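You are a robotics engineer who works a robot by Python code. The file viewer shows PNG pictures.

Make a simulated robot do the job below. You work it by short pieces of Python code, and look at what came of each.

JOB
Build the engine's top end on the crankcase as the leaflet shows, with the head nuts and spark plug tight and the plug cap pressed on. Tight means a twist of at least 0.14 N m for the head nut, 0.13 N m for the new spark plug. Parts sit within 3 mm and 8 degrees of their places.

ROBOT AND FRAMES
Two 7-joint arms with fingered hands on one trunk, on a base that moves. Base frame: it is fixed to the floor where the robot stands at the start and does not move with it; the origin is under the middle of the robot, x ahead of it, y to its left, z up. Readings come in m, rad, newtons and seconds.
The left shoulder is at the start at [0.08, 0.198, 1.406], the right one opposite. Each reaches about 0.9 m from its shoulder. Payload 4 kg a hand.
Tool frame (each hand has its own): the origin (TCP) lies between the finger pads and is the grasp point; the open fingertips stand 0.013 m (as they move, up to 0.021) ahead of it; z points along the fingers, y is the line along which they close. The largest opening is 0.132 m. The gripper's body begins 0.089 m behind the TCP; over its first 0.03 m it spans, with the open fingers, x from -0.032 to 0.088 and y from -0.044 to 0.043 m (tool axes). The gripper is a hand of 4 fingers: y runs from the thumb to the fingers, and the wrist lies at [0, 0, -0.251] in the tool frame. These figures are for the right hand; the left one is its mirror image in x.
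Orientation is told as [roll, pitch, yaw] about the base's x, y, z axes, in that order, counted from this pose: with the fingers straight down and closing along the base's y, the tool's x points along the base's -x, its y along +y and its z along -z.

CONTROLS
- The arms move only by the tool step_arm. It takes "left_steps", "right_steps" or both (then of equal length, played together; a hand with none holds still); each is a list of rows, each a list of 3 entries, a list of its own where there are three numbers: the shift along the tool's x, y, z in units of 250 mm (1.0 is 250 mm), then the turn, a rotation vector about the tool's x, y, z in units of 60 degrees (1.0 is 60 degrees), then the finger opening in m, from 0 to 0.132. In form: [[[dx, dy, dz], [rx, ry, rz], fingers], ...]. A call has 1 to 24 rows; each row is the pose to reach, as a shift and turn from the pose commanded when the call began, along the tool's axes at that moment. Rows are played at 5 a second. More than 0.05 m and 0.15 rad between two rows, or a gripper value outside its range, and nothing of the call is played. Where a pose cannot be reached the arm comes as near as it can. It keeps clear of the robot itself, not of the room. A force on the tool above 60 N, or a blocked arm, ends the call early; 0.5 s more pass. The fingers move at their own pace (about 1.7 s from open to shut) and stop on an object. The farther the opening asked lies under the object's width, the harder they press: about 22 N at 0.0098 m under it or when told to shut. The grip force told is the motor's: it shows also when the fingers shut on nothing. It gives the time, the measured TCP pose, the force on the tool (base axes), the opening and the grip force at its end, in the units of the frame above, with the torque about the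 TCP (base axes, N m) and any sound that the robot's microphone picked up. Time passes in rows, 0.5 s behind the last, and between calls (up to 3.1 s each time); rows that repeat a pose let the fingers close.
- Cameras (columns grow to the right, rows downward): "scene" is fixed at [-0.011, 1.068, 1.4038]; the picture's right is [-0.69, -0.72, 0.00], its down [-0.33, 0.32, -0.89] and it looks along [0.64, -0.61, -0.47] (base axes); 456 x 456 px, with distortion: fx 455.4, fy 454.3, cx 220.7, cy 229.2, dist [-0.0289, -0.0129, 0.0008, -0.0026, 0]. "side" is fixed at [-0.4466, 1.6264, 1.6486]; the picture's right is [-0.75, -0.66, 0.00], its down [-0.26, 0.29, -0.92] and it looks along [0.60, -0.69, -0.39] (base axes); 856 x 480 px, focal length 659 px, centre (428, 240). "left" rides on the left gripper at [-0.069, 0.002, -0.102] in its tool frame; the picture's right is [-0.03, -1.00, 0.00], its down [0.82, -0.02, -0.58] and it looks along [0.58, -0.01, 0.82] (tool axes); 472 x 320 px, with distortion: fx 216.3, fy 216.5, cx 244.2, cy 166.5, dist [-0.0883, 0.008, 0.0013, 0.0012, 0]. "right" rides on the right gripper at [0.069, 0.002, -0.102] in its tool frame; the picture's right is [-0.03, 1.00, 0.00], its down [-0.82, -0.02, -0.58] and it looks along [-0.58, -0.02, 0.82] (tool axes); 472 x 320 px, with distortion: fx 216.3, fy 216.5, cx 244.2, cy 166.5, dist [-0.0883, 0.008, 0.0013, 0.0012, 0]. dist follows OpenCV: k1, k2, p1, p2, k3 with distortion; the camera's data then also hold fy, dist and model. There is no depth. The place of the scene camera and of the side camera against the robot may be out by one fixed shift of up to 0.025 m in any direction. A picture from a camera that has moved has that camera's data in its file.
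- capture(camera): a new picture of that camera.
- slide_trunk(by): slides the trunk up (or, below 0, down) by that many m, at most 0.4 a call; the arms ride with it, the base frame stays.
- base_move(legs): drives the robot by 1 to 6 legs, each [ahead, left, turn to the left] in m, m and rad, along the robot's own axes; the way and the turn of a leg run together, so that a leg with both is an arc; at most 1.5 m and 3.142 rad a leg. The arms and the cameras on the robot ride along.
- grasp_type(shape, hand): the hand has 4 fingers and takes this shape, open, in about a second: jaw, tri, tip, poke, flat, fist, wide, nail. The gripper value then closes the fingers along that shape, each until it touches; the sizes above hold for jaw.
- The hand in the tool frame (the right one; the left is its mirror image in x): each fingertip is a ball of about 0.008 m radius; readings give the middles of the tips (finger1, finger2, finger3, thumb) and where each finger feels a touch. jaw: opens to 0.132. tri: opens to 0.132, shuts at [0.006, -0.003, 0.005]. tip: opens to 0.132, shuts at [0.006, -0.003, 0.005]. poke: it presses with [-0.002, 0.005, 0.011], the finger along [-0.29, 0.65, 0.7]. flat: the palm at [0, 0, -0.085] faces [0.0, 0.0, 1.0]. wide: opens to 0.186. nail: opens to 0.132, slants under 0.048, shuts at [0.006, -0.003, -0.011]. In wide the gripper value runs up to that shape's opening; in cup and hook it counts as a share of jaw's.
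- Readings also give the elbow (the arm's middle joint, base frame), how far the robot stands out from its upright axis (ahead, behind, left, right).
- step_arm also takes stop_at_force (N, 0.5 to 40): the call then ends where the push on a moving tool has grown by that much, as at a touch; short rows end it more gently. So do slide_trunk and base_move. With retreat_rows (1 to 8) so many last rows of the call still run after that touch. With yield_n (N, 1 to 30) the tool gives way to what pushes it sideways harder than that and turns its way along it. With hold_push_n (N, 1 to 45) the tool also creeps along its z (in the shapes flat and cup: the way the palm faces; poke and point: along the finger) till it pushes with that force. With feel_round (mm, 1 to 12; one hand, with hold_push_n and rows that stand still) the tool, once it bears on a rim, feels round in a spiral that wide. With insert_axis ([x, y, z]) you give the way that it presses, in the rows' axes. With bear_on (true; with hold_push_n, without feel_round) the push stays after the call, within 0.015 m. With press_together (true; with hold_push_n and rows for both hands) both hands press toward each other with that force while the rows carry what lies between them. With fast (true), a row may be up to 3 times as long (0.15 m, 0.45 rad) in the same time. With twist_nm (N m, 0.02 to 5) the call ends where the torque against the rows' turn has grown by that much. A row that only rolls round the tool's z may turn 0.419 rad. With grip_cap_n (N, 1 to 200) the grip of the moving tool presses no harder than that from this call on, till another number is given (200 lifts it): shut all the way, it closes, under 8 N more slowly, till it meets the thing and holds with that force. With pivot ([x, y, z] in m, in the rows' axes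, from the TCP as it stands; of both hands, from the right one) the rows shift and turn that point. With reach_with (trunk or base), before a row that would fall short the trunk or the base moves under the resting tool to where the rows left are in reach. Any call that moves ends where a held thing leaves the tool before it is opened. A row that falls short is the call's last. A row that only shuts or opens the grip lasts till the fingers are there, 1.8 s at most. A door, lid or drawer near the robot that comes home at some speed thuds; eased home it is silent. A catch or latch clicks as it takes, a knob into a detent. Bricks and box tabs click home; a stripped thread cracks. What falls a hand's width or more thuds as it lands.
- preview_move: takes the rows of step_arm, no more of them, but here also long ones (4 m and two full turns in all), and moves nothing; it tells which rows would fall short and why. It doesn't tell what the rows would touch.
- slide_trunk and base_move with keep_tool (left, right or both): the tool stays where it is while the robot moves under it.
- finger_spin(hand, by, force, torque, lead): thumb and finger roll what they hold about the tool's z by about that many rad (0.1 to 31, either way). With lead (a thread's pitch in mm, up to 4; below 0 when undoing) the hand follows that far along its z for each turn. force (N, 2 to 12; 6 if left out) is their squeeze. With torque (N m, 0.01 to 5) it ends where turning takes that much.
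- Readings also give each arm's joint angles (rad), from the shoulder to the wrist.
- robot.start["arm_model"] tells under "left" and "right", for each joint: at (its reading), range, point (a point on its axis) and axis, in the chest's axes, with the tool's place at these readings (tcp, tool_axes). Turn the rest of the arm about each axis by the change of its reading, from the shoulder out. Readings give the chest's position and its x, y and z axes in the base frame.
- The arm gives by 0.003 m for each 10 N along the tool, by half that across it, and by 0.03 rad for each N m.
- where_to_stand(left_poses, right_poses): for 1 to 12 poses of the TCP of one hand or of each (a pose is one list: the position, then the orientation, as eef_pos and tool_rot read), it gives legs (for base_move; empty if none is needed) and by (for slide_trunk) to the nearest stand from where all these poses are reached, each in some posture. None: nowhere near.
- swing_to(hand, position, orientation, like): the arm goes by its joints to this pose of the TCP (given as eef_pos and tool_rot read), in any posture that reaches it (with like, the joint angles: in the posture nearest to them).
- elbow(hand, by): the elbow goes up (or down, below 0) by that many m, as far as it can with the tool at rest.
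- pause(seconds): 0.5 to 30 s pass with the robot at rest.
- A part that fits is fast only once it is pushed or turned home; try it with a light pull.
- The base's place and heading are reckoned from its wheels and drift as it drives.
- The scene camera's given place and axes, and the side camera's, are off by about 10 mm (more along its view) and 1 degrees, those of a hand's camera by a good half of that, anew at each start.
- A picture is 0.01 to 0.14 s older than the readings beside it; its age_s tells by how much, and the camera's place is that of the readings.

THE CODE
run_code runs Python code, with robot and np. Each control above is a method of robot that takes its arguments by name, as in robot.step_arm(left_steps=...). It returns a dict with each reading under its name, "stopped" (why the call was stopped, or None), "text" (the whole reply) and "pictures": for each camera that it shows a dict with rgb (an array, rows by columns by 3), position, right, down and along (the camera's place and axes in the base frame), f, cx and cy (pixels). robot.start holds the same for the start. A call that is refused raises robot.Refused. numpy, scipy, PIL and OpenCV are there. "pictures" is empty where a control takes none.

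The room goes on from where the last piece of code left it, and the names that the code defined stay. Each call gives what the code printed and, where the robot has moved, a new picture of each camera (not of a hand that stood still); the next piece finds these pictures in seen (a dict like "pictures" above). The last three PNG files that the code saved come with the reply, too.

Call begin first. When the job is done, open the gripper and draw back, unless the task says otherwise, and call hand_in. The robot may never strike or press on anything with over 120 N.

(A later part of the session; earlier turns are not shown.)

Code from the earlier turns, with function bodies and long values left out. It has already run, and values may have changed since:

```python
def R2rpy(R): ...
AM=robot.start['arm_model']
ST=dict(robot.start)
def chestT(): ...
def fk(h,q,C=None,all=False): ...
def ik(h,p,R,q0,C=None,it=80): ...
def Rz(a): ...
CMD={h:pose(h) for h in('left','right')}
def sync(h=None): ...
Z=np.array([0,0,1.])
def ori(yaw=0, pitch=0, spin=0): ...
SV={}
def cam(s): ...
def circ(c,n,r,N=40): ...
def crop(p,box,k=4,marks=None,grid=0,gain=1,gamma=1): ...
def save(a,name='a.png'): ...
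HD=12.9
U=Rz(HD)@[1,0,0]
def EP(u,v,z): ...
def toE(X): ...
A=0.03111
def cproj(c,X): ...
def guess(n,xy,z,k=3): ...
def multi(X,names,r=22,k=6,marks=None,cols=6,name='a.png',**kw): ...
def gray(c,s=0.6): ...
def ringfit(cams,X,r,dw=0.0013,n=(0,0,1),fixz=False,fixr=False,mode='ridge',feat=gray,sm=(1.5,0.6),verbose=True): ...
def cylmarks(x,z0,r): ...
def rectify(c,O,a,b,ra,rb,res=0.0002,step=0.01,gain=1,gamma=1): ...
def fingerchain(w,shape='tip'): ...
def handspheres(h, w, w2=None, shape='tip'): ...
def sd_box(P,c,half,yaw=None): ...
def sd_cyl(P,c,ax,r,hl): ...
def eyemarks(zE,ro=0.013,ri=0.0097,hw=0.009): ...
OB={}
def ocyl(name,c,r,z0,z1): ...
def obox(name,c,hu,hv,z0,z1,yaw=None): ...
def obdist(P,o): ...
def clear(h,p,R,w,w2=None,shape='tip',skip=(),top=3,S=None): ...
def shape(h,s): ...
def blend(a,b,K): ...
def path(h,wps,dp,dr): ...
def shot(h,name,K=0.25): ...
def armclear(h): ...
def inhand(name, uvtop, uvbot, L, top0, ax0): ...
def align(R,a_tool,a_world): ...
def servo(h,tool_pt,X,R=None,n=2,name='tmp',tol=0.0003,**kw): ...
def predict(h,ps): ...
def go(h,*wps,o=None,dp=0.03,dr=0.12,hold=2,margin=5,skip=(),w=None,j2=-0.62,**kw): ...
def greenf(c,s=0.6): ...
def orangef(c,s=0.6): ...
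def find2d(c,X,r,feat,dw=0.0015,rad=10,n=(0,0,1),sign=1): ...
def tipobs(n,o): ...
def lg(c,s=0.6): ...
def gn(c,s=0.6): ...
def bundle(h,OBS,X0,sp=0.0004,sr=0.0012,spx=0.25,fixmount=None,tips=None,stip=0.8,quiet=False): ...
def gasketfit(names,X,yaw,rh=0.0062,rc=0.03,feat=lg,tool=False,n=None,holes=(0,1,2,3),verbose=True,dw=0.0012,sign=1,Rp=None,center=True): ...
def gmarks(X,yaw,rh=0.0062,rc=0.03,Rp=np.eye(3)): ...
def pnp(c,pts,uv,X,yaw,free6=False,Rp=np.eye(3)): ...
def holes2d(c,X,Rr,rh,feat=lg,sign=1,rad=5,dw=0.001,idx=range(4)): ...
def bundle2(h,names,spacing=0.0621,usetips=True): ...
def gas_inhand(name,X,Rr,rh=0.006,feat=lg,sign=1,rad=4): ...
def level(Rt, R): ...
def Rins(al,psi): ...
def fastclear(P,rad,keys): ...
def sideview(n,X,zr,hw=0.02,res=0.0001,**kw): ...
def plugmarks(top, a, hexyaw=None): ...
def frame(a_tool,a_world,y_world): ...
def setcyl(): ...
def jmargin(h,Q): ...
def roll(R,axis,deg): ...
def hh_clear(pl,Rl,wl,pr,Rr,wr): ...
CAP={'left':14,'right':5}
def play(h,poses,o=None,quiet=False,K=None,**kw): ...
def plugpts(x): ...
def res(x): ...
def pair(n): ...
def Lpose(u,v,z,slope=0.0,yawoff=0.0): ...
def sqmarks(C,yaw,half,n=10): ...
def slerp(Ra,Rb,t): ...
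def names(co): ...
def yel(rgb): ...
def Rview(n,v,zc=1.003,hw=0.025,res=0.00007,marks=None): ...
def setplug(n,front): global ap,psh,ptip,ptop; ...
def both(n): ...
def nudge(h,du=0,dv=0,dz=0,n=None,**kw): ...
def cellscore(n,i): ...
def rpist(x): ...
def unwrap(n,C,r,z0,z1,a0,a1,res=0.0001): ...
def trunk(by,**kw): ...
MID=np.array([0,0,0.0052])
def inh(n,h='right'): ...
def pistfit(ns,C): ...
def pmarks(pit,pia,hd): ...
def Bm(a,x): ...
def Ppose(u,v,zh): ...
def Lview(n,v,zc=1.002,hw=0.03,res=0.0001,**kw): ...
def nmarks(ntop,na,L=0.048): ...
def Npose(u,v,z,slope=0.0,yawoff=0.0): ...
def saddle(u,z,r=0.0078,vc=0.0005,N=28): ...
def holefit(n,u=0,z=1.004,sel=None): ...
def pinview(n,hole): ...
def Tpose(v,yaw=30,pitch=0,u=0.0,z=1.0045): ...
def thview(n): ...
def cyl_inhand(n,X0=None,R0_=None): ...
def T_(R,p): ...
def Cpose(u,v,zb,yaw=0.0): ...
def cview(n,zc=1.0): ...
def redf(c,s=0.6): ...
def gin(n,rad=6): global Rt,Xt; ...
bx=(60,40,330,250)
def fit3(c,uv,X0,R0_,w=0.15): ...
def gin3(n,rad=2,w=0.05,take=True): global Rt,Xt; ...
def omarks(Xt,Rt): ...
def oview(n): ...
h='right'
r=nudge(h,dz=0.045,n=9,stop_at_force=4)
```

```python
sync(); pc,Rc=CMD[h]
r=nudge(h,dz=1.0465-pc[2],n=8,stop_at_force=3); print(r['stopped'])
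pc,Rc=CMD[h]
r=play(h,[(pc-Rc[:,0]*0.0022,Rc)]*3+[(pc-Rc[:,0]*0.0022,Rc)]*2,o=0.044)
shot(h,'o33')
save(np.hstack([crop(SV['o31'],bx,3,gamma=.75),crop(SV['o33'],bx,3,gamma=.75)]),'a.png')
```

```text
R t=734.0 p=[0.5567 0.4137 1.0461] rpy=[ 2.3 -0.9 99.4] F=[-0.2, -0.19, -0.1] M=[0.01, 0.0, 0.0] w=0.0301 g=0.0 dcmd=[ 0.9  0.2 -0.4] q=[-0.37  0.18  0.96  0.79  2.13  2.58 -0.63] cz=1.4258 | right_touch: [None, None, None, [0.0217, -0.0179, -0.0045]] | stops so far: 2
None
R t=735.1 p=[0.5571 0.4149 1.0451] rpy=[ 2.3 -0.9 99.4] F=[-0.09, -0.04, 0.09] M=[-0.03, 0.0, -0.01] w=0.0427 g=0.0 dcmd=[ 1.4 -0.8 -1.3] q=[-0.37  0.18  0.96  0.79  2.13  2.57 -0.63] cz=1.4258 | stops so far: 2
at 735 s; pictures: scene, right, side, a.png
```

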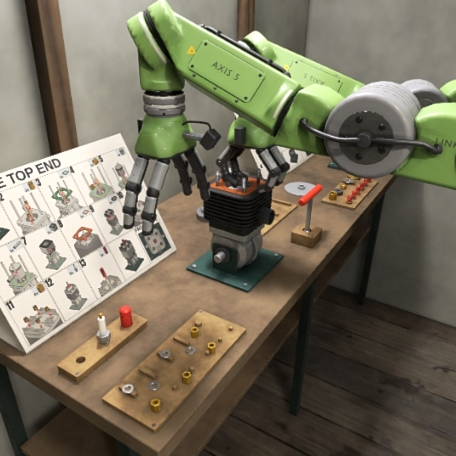

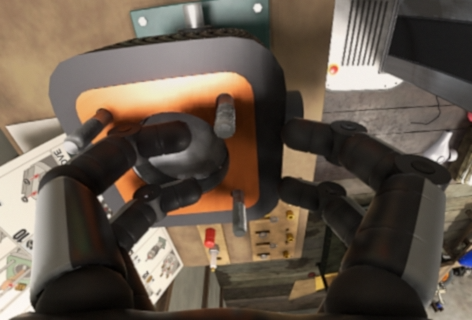

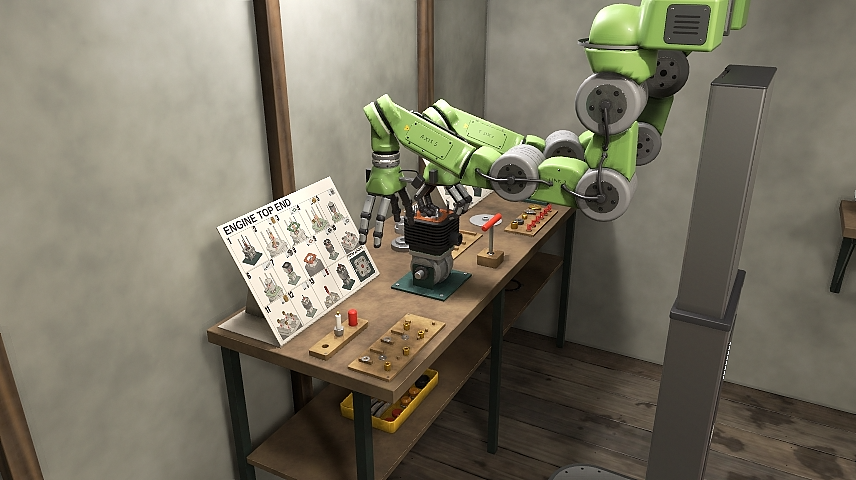

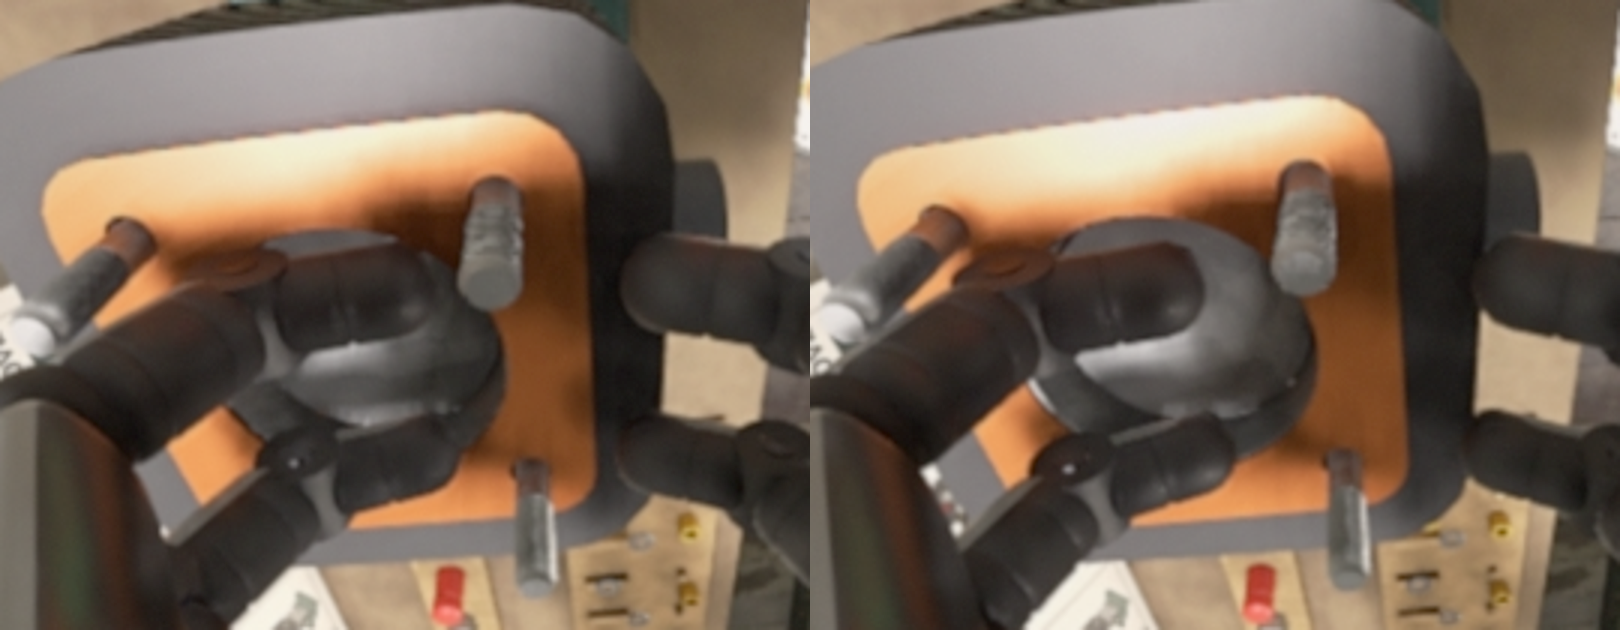

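```python
r=nudge(h,dz=0.012,n=6,stop_at_force=3); print(r['stopped'],'right_touch' in r)
if not r['stopped'] and 'right_touch' not in r:
    r=nudge(h,dz=0.055,n=8,stop_at_force=4); print(r['stopped'])
shot(h,'o34')
Xg=EP(0,0,1.0488)
mk=cproj(cam('o34'),np.vstack([gmarks(Xg,0,rh=0.0044,rc=0.029,Rp=Rz(HD)),Xg+sqmarks([0,0,0],0,0.0455,14)@Rz(HD).T]))
save(crop(SV['o34'],(100,40,320,210),6,marks=mk,gamma=.75),'a.png')
```

```text
R t=736.9 p=[0.5556 0.4155 1.0577] rpy=[ 2.3 -0.9 99.4] F=[-0.07, -0.3, 0.24] M=[0.03, 0.01, 0.02] w=0.0427 g=0.1 dcmd=[-0.8 -0.4 -0.4] q=[-0.37  0.18  1.    0.77  2.1   2.62 -0.66] cz=1.4258 | stops so far: 2
None False
R t=739.7 p=[0.5561 0.4152 1.1118] rpy=[ 2.3 -0.9 99.4] F=[-0.16, 0.03, 0.24] M=[-0.01, 0.01, 0.01] w=0.0427 g=0.0 dcmd=[-0.1 -0.6 -1.2] q=[-0.37  0.19  1.22  0.6   1.97  2.76 -0.78] cz=1.4258 | stops so far: 2
None
at 740 s; pictures: scene, right, side, a.png
```

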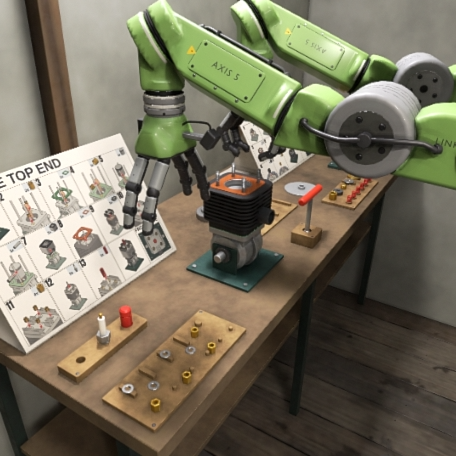

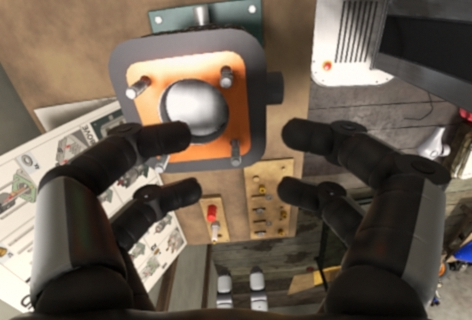

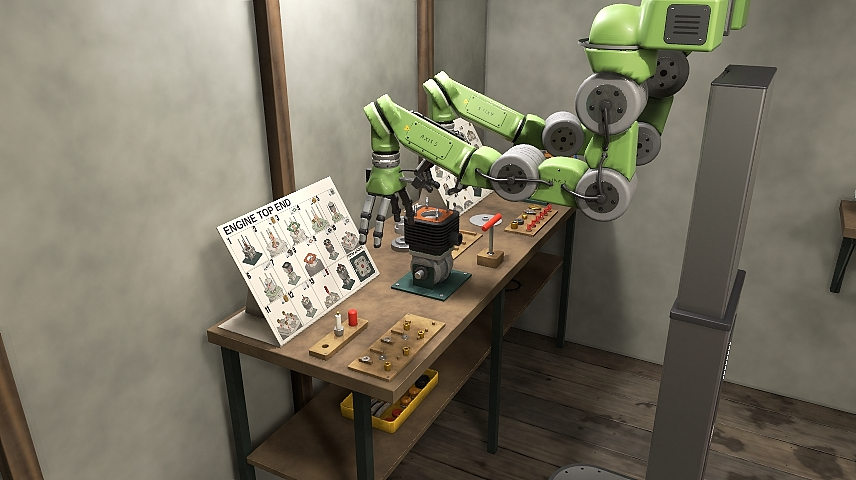

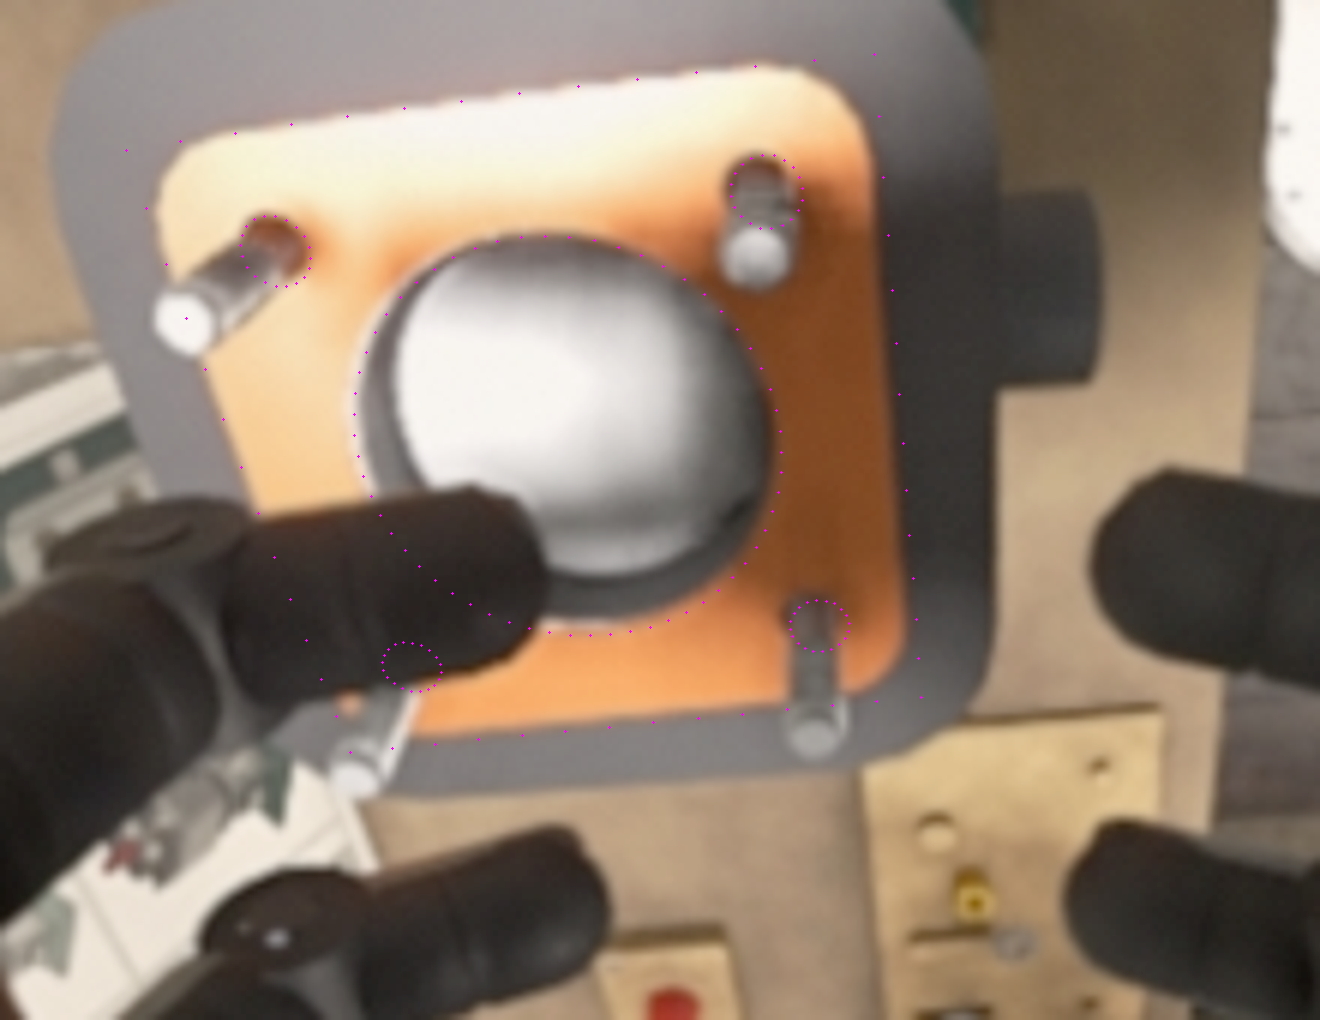

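```python
print(np.array(AM['right']['range']).round(2).tolist(),np.array(AM['left']['range']).round(2).tolist())
print(list(SV.keys())[-150:])
```

```text
[[-1.87, 1.87], [-1.15, 2.16], [-0.45, 1.66], [0.03, 2.57], [-2.86, 2.86], [-2.86, 2.86], [-3.0, 3.0]] [[-1.87, 1.87], [-1.15, 2.16], [-0.45, 1.66], [0.03, 2.57], [-2.86, 2.86], [-2.86, 2.86], [-3.0, 3.0]]
['b0', 'b1', 'b2', 'b3', 'm0L', 'm0R', 'm1L', 'm2L', 'm2R', 'm3L', 'm3R', 'm4L', 'm4R', 'm5L', 'm5R', 'm6L', 'm6R', 'm7R', 'm7L', 'm8L', 'm9L', 'e0R', 'e1L', 'e1R', 'e2L', 'e2R', 'e3L', 'e3R', 'e4L', 'e4R', 'e5L', 'e5R', 'e6L', 'e6R', 'e7L', 'e7R', 'e8L', 'e8R', 'e9L', 'e9R', 'e10L', 'e10R', 'e11L', 'e11R', 'e12L', 'e12R', 'e13L', 'e13R', 'e14L', 'e14R', 'h0', 'h1', 'h2', 'h3', 'h4', 'h5', 'pi0', 'pi1', 'pi2', 'pi3', 'pi4', 'pi5', 'pi6', 'pi7', 'pi8', 'pi9', 'pi10', 'pi11', 'pp0', 'pp1', 'pp2', 'pv0', 'pp3', 'pv1', 'pp4', 'pv2', 'pp5', 'pv3', 'pv4', 'pn0', 'pn1', 'pn2', 'pn3', 'pn4', 'pn5', 'pn6', 'pn7', 'pn7R', 'pn8', 'pn8R', 'pn9', 'pn9R', 'pn10', 'pn11', 'pn12', 'pn13', 'pp6', 'pn14', 'c1', 'c2', 'c3', 'c4', 'c5R', 'c5', 'c6', 'c6R', 'c7', 'c7R', 'c8', 'c8R', 'c9', 'c9R', 'c10', 'c10R', 'o0', 'o1', 'o2', 'o3', 'o4', 'o5', 'o6', 'o7', 'o8', 'o9', 'o10', 'o11', 'o12', 'o13', 'o14', 'o15', 'o16', 'o17', 'o18', 'o19', 'o19L', 'o20', 'o21', 'o22', 'o23', 'o24', 'o25', 'o26', 'o27', 'o28', 'o29', 'o30', 'o31', 'o32', 'o33', 'o34']
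at 740 s; pictures: none, as the robot has not moved
```

```python
Hc=np.array([0.8815,0.1608,0.866]);ims=[]
cand=[]
for n,s in SV.items():
    if s.get('hand')!='right':continue
    try:c=cam(n)
    except Exception: continue
    d=Hc-c['position'];
    if d@c['along']/np.linalg.norm(d)<0.7:continue
    uv_=cproj(c,Hc)[0]
    if 40<uv_[0]<430 and 30<uv_[1]<290: cand.append((round(float(np.linalg.norm(d)),3),n,uv_.round()))
cand.sort(key=lambda x:x[0]);print(cand[:14])
for d,n,u in cand[:6]:
    ims.append(crop(SV[n],(int(u[0])-80,int(u[1])-65,int(u[0])+80,int(u[1])+65),3))
save(np.vstack([np.hstack(ims[:3]),np.hstack(ims[3:6])]),'a.png')
```

```text
[(0.311, 'rc8', array([326., 203.])), (0.313, 'rc9', array([393., 128.])), (0.316, 'rc0', array([188., 215.])), (0.322, 'rc1', array([111., 154.])), (0.343, 'rc6', array([138., 159.])), (0.362, 'pi9', array([377., 276.])), (0.362, 'pi10', array([377., 276.])), (0.375, 'pi8', array([366., 254.])), (0.378, 'rc12', array([198., 187.])), (0.378, 'rt0.09', array([198., 188.])), (0.378, 'rt0.05', array([198., 188.])), (0.378, 'rt0.025', array([198., 188.])), (0.382, 'rc11', array([321., 159.])), (0.382, 'pi6', array([358., 207.]))]
at 740 s; pictures: a.png
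```

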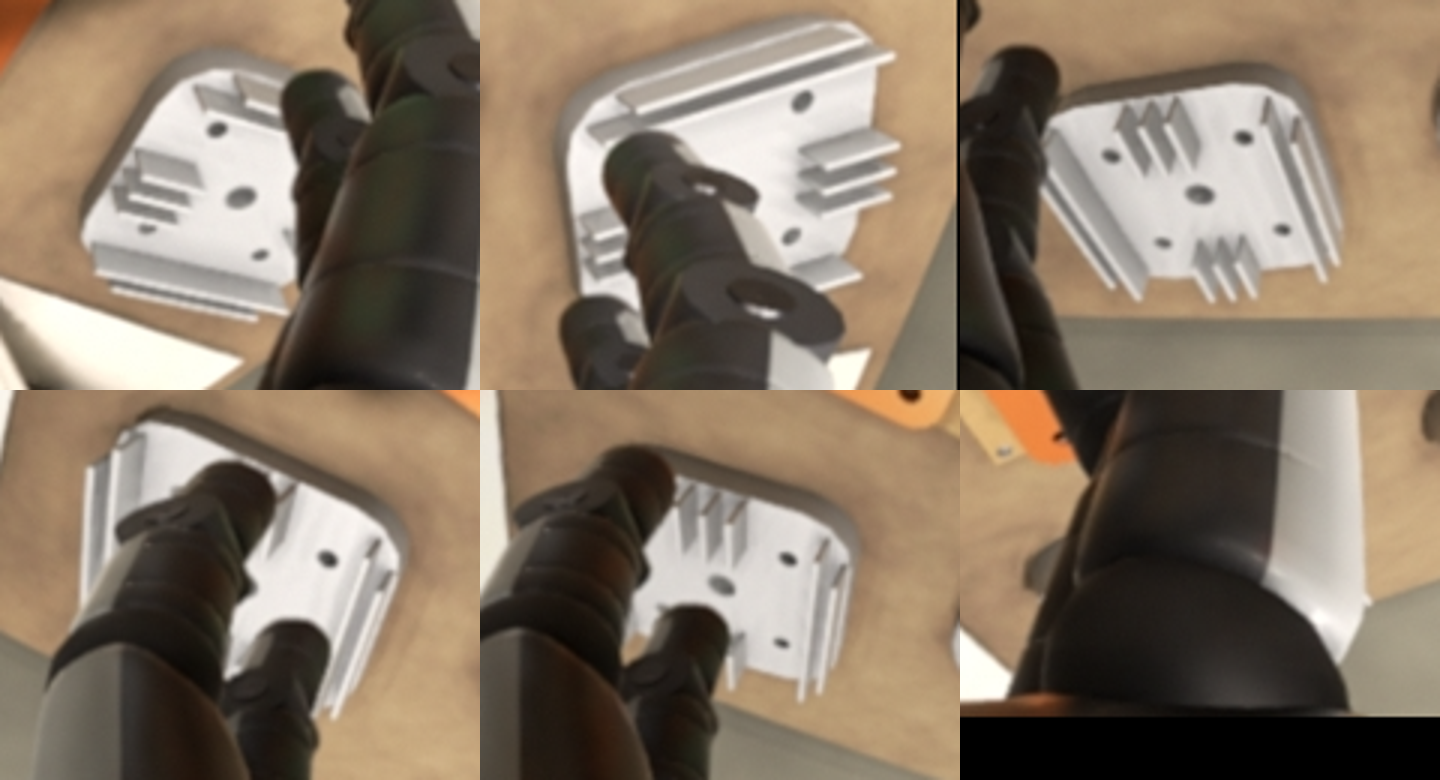

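```python
hy=22.9
hu=Rz(hy)[:,0];hv=Rz(hy)[:,1]
ims=[rectify(cam(n),[0.8815,0.1608,z],-hv,-hu,(-0.08,0.08),(-0.08,0.08),res=0.0003,step=0.02) for z in (0.866,0.890) for n in ('rc0','rc8','rc9')]
save(np.vstack([np.hstack(ims[:3]),np.hstack(ims[3:])]),'a.png')
for n in ('rc0','rc8','rc9','pi9','pi8'): print(n,SV[n]['tool'][0],np.degrees(R2rpy(SV[n]['tool'][1])).round(0),np.round(SV[n]['q'],2))
print(ST['right_joint angles'],ST['left_joint angles'])
```

```text
rc0 [0.7083 0.2    0.963 ] [ 0. -0. 13.] [0.1  0.56 0.52 0.61 2.44 2.07 0.74]
rc8 [0.7037 0.1896 0.9649] [  0.  -0. -47.] [0.12 0.55 0.46 0.68 2.44 2.08 1.77]
rc9 [0.6936 0.1959 0.992 ] [  0.   0. -87.] [0.11 0.51 0.49 0.81 2.33 2.26 2.37]
pi9 [0.6152 0.0633 0.8983] [  0.   0. -19.] [0.37 0.18 0.53 1.03 2.39 2.17 0.97]
pi8 [0.6176 0.0646 0.9313] [ -0.  -0. -19.] [0.37 0.16 0.62 1.05 2.31 2.28 0.9 ]
[-0.372, 0.19, 1.218, 0.597, 1.969, 2.765, -0.785] [0.089, -0.042, 1.466, 0.543, 1.038, -2.569, -0.59]
at 740 s; pictures: a.png
```

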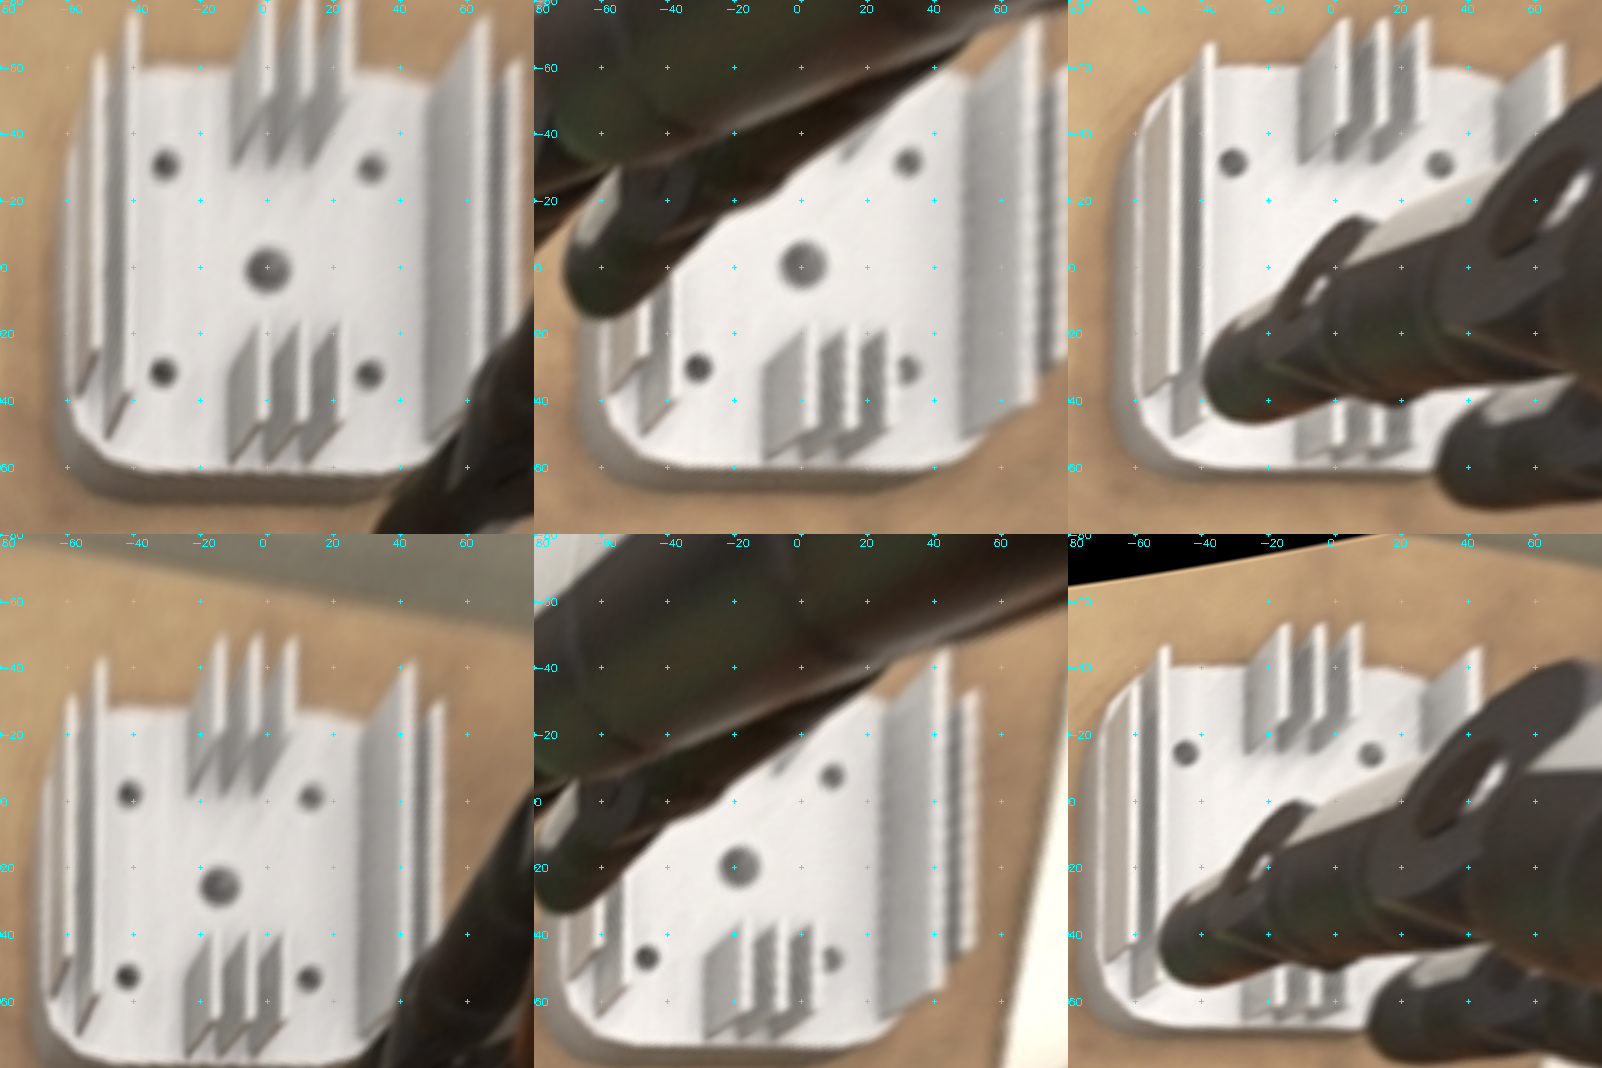

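```python
print(np.round(fingerchain(0.12,'jaw'),4)); print(np.round(fingerchain(0.132,'jaw'),4)); print(MID)
def Cz(dz): C=chestT().copy();C[2,3]+=dz;return C
def armc(h,q,C):
    T,pts,axs=fk(h,q,C,True);P=np.array([pts[3]+(pts[5]-pts[3])*t for t in np.linspace(0,1,10)]);rr=np.linspace(.075,.055,10)
    return sorted([(round(float((obdist(P,o)-rr).min())*1000),k) for k,o in OB.items()])[:2]
q0=np.array([0.1,0.56,0.52,0.61,2.44,2.07,-2.4])
for dz in (-0.1,-0.15,-0.2,-0.25):
  for pit in (15,20,25,30,35):
    R=ori(10,pit,180);p=np.array([0.8815,0.1608,0.868])-R@MID
    q,e=ik('right',p,R,q0,Cz(dz),it=200)
    print(dz,pit,q.round(2),round(e,4),armc('right',q,Cz(dz)))
```

```text
[[[ 0.022  -0.09  ]
  [ 0.0583 -0.0482]
  [ 0.0692 -0.0155]
  [ 0.068   0.005 ]]

 [[-0.022  -0.09  ]
  [-0.0557 -0.0508]
  [-0.0675 -0.0158]
  [-0.068   0.005 ]]]
[[[ 0.022  -0.09  ]
  [ 0.059  -0.0485]
  [ 0.073  -0.016 ]
  [ 0.074   0.005 ]]

 [[-0.022  -0.09  ]
  [-0.056  -0.051 ]
  [-0.072  -0.016 ]
  [-0.074   0.005 ]]]
[0.     0.     0.0052]
-0.1 15 [ 0.21  1.12 -0.12  0.51  2.77  1.45 -2.42] 0.063 [(117, 'wrench'), (143, 'cl4')]
-0.1 20 [ 0.23  1.09 -0.12  0.52  2.81  1.37 -2.44] 0.0721 [(109, 'wrench'), (139, 'cl3')]
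-0.1 25 [ 0.2   1.07 -0.28  0.81  2.83  1.4  -2.37] 0.0481 [(89, 'wrench'), (117, 'wshaft')]
-0.1 30 [ 0.2   1.05 -0.4   1.02  2.83  1.4  -2.36] 0.0544 [(74, 'wrench'), (102, 'wshaft')]
-0.1 35 [ 0.19  0.94 -0.34  1.13  2.83  1.4  -2.33] 0.0644 [(60, 'wrench'), (89, 'wshaft')]
-0.15 15 [ 0.21  1.16 -0.11  0.54  2.76  1.57 -2.45] 0.044 [(93, 'wrench'), (123, 'wshaft')]
-0.15 20 [ 0.23  1.17 -0.12  0.52  2.81  1.46 -2.46] 0.0562 [(91, 'wrench'), (122, 'wshaft')]
-0.15 25 [ 0.21  1.21 -0.42  0.88  2.83  1.49 -2.42] 0.0309 [(67, 'wrench'), (98, 'wshaft')]
-0.15 30 [ 0.22  1.08 -0.38  1.05  2.83  1.52 -2.42] 0.0386 [(48, 'wrench'), (79, 'wshaft')]
-0.15 35 [ 0.21  0.97 -0.31  1.16  2.83  1.51 -2.4 ] 0.0491 [(35, 'wrench'), (65, 'wshaft')]
-0.2 15 [ 0.21  1.23 -0.1   0.54  2.74  1.67 -2.48] 0.0318 [(73, 'wrench'), (102, 'wshaft')]
-0.2 20 [ 0.23  1.23 -0.12  0.52  2.81  1.56 -2.48] 0.0391 [(71, 'wrench'), (102, 'wshaft')]
-0.2 25 [ 0.23  1.26 -0.38  0.84  2.83  1.58 -2.47] 0.0163 [(47, 'wrench'), (79, 'wshaft')]
-0.2 30 [ 0.23  1.14 -0.37  1.06  2.83  1.61 -2.47] 0.0233 [(25, 'wrench'), (58, 'wshaft')]
-0.2 35 [ 0.23  1.01 -0.28  1.17  2.83  1.61 -2.45] 0.0341 [(10, 'wrench'), (46, 'wshaft')]
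-0.25 15 [ 0.21  1.29 -0.1   0.55  2.7   1.78 -2.51] 0.0263 [(50, 'wrench'), (80, 'wshaft')]
-0.25 20 [ 0.22  1.52 -0.37  0.48  2.83  1.54 -2.46] 0.0091 [(71, 'wrench'), (102, 'wshaft')]
-0.25 25 [ 0.24  1.28 -0.21  0.69  2.83  1.63 -2.5 ] 0.0025 [(32, 'wrench'), (67, 'wshaft')]
-0.25 30 [ 0.24  1.22 -0.37  1.03  2.83  1.69 -2.51] 0.0092 [(6, 'wrench'), (43, 'wshaft')]
-0.25 35 [ 0.24  1.15 -0.42  1.24  2.83  1.7  -2.5 ] 0.02 [(-8, 'wrench'), (31, 'wshaft')]
at 740 s; pictures: none, as the robot has not moved
```

```python
rng=np.random.default_rng(0);rg=np.array(AM['right']['range'])
def sols(h,p,R,C,n=40):
    out=[]
    for i in range(n):
        q0=rg[:,0]+rng.random(7)*(rg[:,1]-rg[:,0]);q0[:4]=[0.2,0.8,0.3,0.6]+rng.normal(0,.5,4)
        q,e=ik(h,p,R,np.clip(q0,rg[:,0]+.05,rg[:,1]-.05),C,it=80)
        if e<1e-3:out.append(q)
    return out
for dz in (-0.1,-0.18):
  for pit in (15,25,35):
    R=ori(10,pit,180);p=np.array([0.8815,0.1608,0.868])-R@MID
    S_=sols('right',p,R,Cz(dz),30);S_.sort(key=lambda q:-jmargin('right',q))
    print(dz,pit,len(S_))
    for q in S_[:4]:print('    ',q.round(2),round(jmargin('right',q),2),armc('right',q,Cz(dz)))
for n in ['pi0','pi1','pi2','pi3','pi4','pi5','pi6']: print(n,SV[n]['tool'][0],np.degrees(R2rpy(SV[n]['tool'][1])).round(0),np.round(SV[n]['q'],2))
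print(np.round(AM['right']['axis'],2),np.round(AM['right']['point'],3),AM['right']['at'])
```

```text
-0.1 15 0
-0.1 25 0
-0.1 35 0
-0.18 15 0
-0.18 25 0
-0.18 35 8
     [ 0.27  0.92  0.04  0.73  0.67 -1.35  1.44] 0.5 [(34, 'wrench'), (72, 'wshaft')]
     [ 0.27  0.84  0.33  0.46  0.65 -1.27  1.39] 0.42 [(47, 'wrench'), (83, 'wshaft')]
     [ 0.27  0.99 -0.1   0.82  0.67 -1.37  1.45] 0.35 [(31, 'wrench'), (70, 'wshaft')]
     [ 0.27  1.   -0.13  0.84  0.67 -1.37  1.45] 0.32 [(31, 'wrench'), (69, 'wshaft')]
pi0 [0.6342 0.3062 1.1524] [ -8. -29. 119.] [ 0.12  0.32  1.21  0.48  2.55  2.71 -1.3 ]
pi1 [ 0.72   -0.1141  0.9676] [ -0. -10. -24.] [0.62 0.75 0.25 0.67 2.57 1.81 1.  ]
pi2 [ 0.7641 -0.0975  0.9268] [ -0. -28. -53.] [0.46 0.66 0.4  0.89 2.25 1.89 1.57]
pi3 [ 0.7979 -0.1446  0.8918] [  0. -28. -54.] [0.52 0.95 0.13 0.63 2.41 1.55 1.75]
pi4 [ 0.7977 -0.1449  0.9159] [  0. -28. -54.] [0.52 0.95 0.17 0.65 2.38 1.63 1.7 ]
pi5 [0.6144 0.0653 0.9037] [ -0. -28. -19.] [ 0.31 -0.2   0.49  1.52  2.56  1.58  1.32]
pi6 [0.6145 0.0638 0.8906] [ -0. -28. -19.] [ 0.31 -0.18  0.46  1.5   2.58  1.54  1.34]
[[ 0.    0.   -1.  ]
 [ 0.6  -0.8  -0.  ]
 [ 0.6  -0.8  -0.  ]
 [ 0.6  -0.8  -0.  ]
 [ 0.71  0.54  0.46]
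 [ 0.48  0.72 -0.5 ]
 [ 0.    0.   -1.  ]] [[ 0.078 -0.199  0.1  ]
 [ 0.079 -0.199  0.   ]
 [ 0.051 -0.22  -0.164]
 [ 0.156 -0.14  -0.275]
 [ 0.238 -0.078 -0.262]
 [ 0.385  0.034 -0.167]
 [ 0.385  0.034 -0.237]] [-0.64926, -0.21014, 0.86987, 1.38544, 1.90346, 2.79968, 0.9821]
at 740 s; pictures: none, as the robot has not moved
```

```python
print(ST['stands out'])
qa=np.array([0.2,0.9,0.2,0.6,2.6,1.6,-2.4]);qb=np.array([0.27,0.84,0.33,0.46,0.65,-1.27,1.39])
for dz in (-0.17,-0.21):
 for yw in (10,0):
  for pit in (22,28):
   for off in (0,-0.018):
    R=ori(yw,pit,180);p=np.array([0.8815,0.1608,0.868])+hu*off-R@MID
    out=[]
    for q0 in(qa,qb):
        q,e=ik('right',p,R,q0,Cz(dz),it=150);out.append(f"{q.round(2)} e{e*1000:.0f} c{armc('right',q,Cz(dz))[0][0]}")
    print(dz,yw,pit,off,*out)
```

```text
[0.614, 0.275, 0.323, 0.285]
-0.17 10 22 0 [ 0.22  1.26 -0.33  0.71  2.83  1.51 -2.44] e24 c73 [ 0.23  1.42 -0.26  0.23  0.51 -1.23  1.42] e20 c115
-0.17 10 22 -0.018 [ 0.23  1.25 -0.39  0.79  2.83  1.55 -2.47] e12 c67 [ 0.24  1.29 -0.11  0.28  0.55 -1.31  1.44] e0 c104
-0.17 10 28 0 [ 0.22  1.18 -0.42  0.99  2.83  1.54 -2.44] e28 c46 [ 0.25  1.16  0.04  0.27  0.57 -1.22  1.38] e0 c89
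-0.17 10 28 -0.018 [ 0.24  0.97 -0.12  0.94  2.83  1.61 -2.48] e21 c38 [ 0.26  0.9   0.3   0.39  0.62 -1.36  1.45] e0 c67
-0.17 0 22 0 [ 0.2   1.33 -0.34  0.57  2.83  1.38 -2.21] e13 c84 [ 0.21  1.39 -0.24  0.27  0.43 -1.23  1.64] e14 c110
-0.17 0 22 -0.018 [ 0.22  1.13 -0.01  0.46  2.83  1.42 -2.24] e0 c77 [ 0.22  1.12  0.13  0.26  0.48 -1.33  1.68] e0 c91
-0.17 0 28 0 [ 0.21  1.16 -0.34  0.86  2.83  1.43 -2.22] e10 c47 [ 0.22  1.02  0.2   0.31  0.47 -1.24  1.64] e0 c74
-0.17 0 28 -0.018 [ 0.23  1.04 -0.21  0.9   2.83  1.49 -2.26] e1 c37 [ 0.23  0.83  0.38  0.41  0.51 -1.35  1.68] e0 c58
-0.21 10 22 0 [ 0.23  1.32 -0.3   0.64  2.83  1.55 -2.46] e14 c62 [ 0.23  1.51 -0.28  0.21  0.53 -1.28  1.44] e8 c108
-0.21 10 22 -0.018 [ 0.24  1.24 -0.2   0.65  2.83  1.6  -2.5 ] e0 c55 [ 0.24  1.13  0.19  0.27  0.6  -1.47  1.53] e0 c77
-0.21 10 28 0 [ 0.23  1.07 -0.12  0.85  2.83  1.62 -2.48] e17 c28 [ 0.25  1.05  0.24  0.32  0.61 -1.38  1.47] e0 c63
-0.21 10 28 -0.018 [ 0.25  1.01 -0.09  0.91  2.83  1.67 -2.52] e8 c23 [ 0.26  0.87  0.41  0.41  0.65 -1.49  1.52] e0 c47
-0.21 0 22 0 [ 0.21  1.36 -0.21  0.42  2.83  1.4  -2.22] e3 c80 [ 0.21  1.4  -0.21  0.33  0.47 -1.35  1.7 ] e2 c89
-0.21 0 22 -0.018 [ 0.22  1.07  0.12  0.51  2.77  1.57 -2.29] e0 c52 [ 0.22  1.04  0.29  0.28  0.52 -1.48  1.74] e0 c68
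-0.21 0 28 0 [ 0.22  1.02  0.09  0.61  2.83  1.48 -2.25] e0 c36 [ 0.22  0.97  0.33  0.35  0.51 -1.38  1.7 ] e0 c52
-0.21 0 28 -0.018 [ 0.23  0.87  0.23  0.69  2.8   1.57 -2.29] e0 c24 [ 0.23  0.81  0.47  0.44  0.55 -1.47  1.73] e0 c39
at 740 s; pictures: none, as the robot has not moved
```

```python
h='right';CAP['right']=200
r=go(h,(CMD[h][0]+Z*0.03,None),(EP(-0.02,-0.12,1.15),ori(0,8,120)),(EP(0.03,-0.28,1.17),ori(0,22,180)),o=0.06)
r=shape(h,'wide')
r=go('left',(EP(-0.02,0.25,1.17),None))
for hh in('left','right'):print(hh,ST[hh+'_elbow'],armc(hh,ST[hh+'_joint angles'],Cz(-0.21)),ST[hh+'_fingertips'])
```

```text
pred q [ 0.22 -0.07  1.57  0.58  2.5   2.12 -2.52] err 0.0
R t=744.2 p=[0.6791 0.1585 1.1713] rpy=[   0.1   21.8 -167.1] F=[-0.07, 0.0, 0.05] M=[0.0, -0.03, 0.01] w=0.0599 g=0.0 dcmd=[-2.2  2.9  1.3] q=[ 0.22 -0.04  1.54  0.64  2.44  2.21 -2.56] cz=1.4152 | stops so far: 2
L t=747.0 p=[0.516  0.6606 1.1708] rpy=[   0.     0.3 -166.8] F=[-0.2, -0.04, 0.03] M=[0.0, 0.03, 0.02] w=0.1318 g=0.2 dcmd=[ 1.8 -0.4  0.8] q=[ 0.08  0.09  1.66  0.29  1.23 -2.79 -0.39] cz=1.4165 | stops so far: 2
left [0.2355, 0.5763, 1.3185] [(168, 'cyl'), (182, 'FL')] [[-0.0183, 0.0742, 0.006], [0.0183, 0.0742, 0.0054], [0.0181, -0.0741, 0.0046], [-0.0192, -0.074, 0.004]]
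right [0.3105, 0.1413, 1.2716] [(111, 'wrench'), (132, 'wshaft')] [[0.0178, 0.1019, -0.0132], [-0.0176, 0.1024, -0.0135], [-0.0176, -0.1019, -0.0132], [0.0183, -0.1012, -0.0144]]
at 747 s; pictures: scene, right, left, side
```

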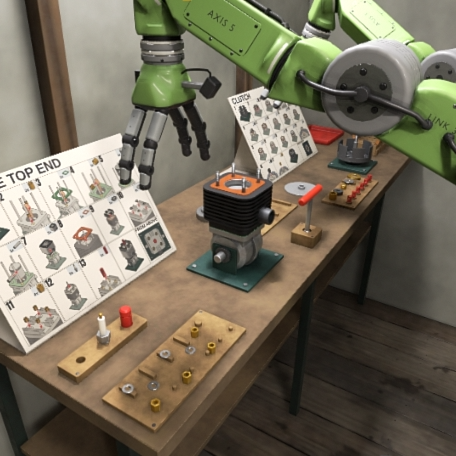

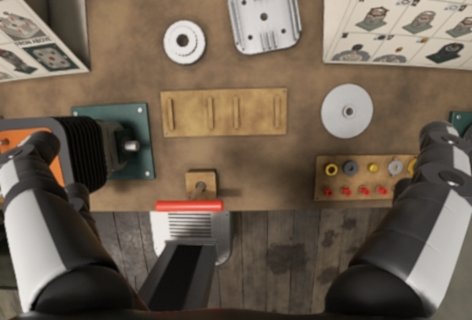

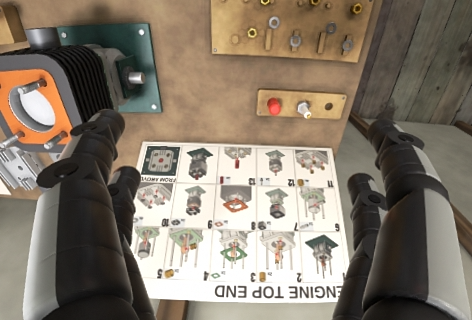

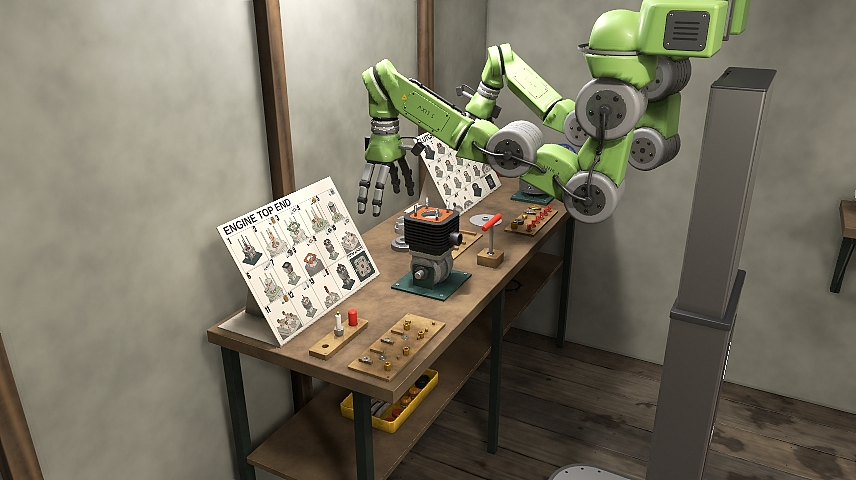

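```python
r=play('right',[CMD['right']]*3,o=0.155)
print(ST['right_fingertips'])
for hh in('left','right'):print(hh,clear(hh,CMD[hh][0]-Z*0.2,CMD[hh][1],0.132 if hh=='left' else 0.132,shape='jaw'))
r=trunk(-0.2)
```

```text
R t=748.7 p=[0.6791 0.1585 1.1714] rpy=[   0.1   21.8 -167.1] F=[0.03, 0.07, -0.1] M=[0.02, -0.03, -0.01] w=0.1548 g=0.0 dcmd=[-0.8  1.   0.6] q=[ 0.22 -0.04  1.54  0.64  2.45  2.21 -2.56] cz=1.4165 | stops so far: 2
[[0.0174, 0.0854, -0.0014], [-0.0183, 0.0847, -0.002], [-0.0185, -0.0848, -0.0002], [0.0179, -0.0845, -0.0025]]
left [(64.6, 'plug3'), (67.3, 'plug2'), (72.8, 'cap')]
right [(70.4, 'wrench'), (80.8, 'wshaft'), (93.5, 'gboard')]
None [0.0321, 0.322, 1.2179] [0.5161, 0.6588, 0.9711] [0.68, 0.158, 0.9734] [(172, 'cyl'), (186, 'FL')] [(119, 'wrench'), (138, 'wshaft')]
at 752 s; pictures: scene, right, left, side
```

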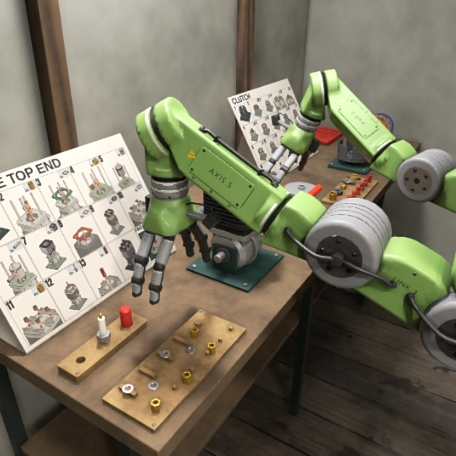

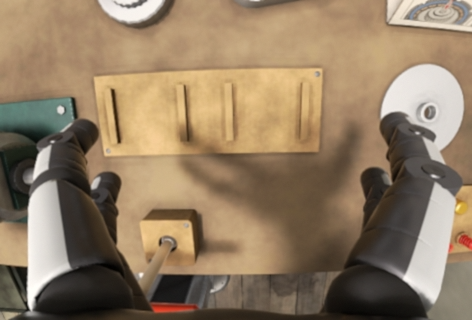

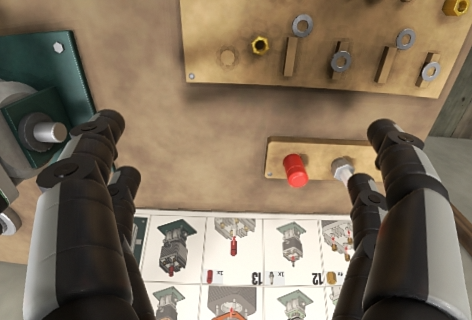

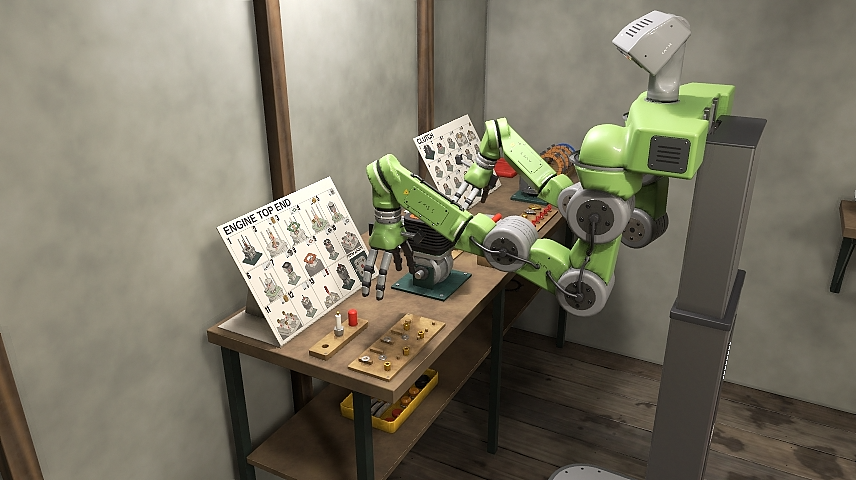

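```python
Rh=ori(0,22,180)
pg=np.array([0.8815,0.1608,0.868])-U*0.018-Rh@MID
r=go(h,(pg+Z*0.06-U*0.005,Rh),o=0.145,margin=None)
shot(h,'hd0')
HH=np.array([[A,A,0],[A,-A,0],[-A,-A,0],[-A,A,0]])
def hmarks(X,R):
    P=[circ(p,Z,0.0045,12) for p in HH]+[circ([0,0,0],Z,0.007,16),sqmarks([0,0,0],0,0.06,13)]
    return X+np.vstack(P)@R.T
save(crop(SV['hd0'],(90,10,390,260),4,marks=cproj(cam('hd0'),hmarks(Hc,Rz(22.9)))),'a.png');print(ST['right_elbow'],armclear(h))
```

```text
  pred q [ 0.21  0.99  0.5   0.27  2.73  1.65 -2.31] err 0.0002
R t=753.8 p=[0.8569 0.1571 0.9324] rpy=[   0.1   21.9 -167.1] F=[1.33, 0.24, -0.41] M=[-0.03, 0.01, -0.01] w=0.1433 g=0.2 dcmd=[-0.3  1.9 -0.4] q=[ 0.21  0.98  0.5   0.3   2.72  1.68 -2.31] cz=1.214 | stops so far: 2
[0.4564, 0.1378, 1.1401] [(93, 'wrench'), (120, 'wshaft')]
at 754 s; pictures: scene, right, side, a.png
```

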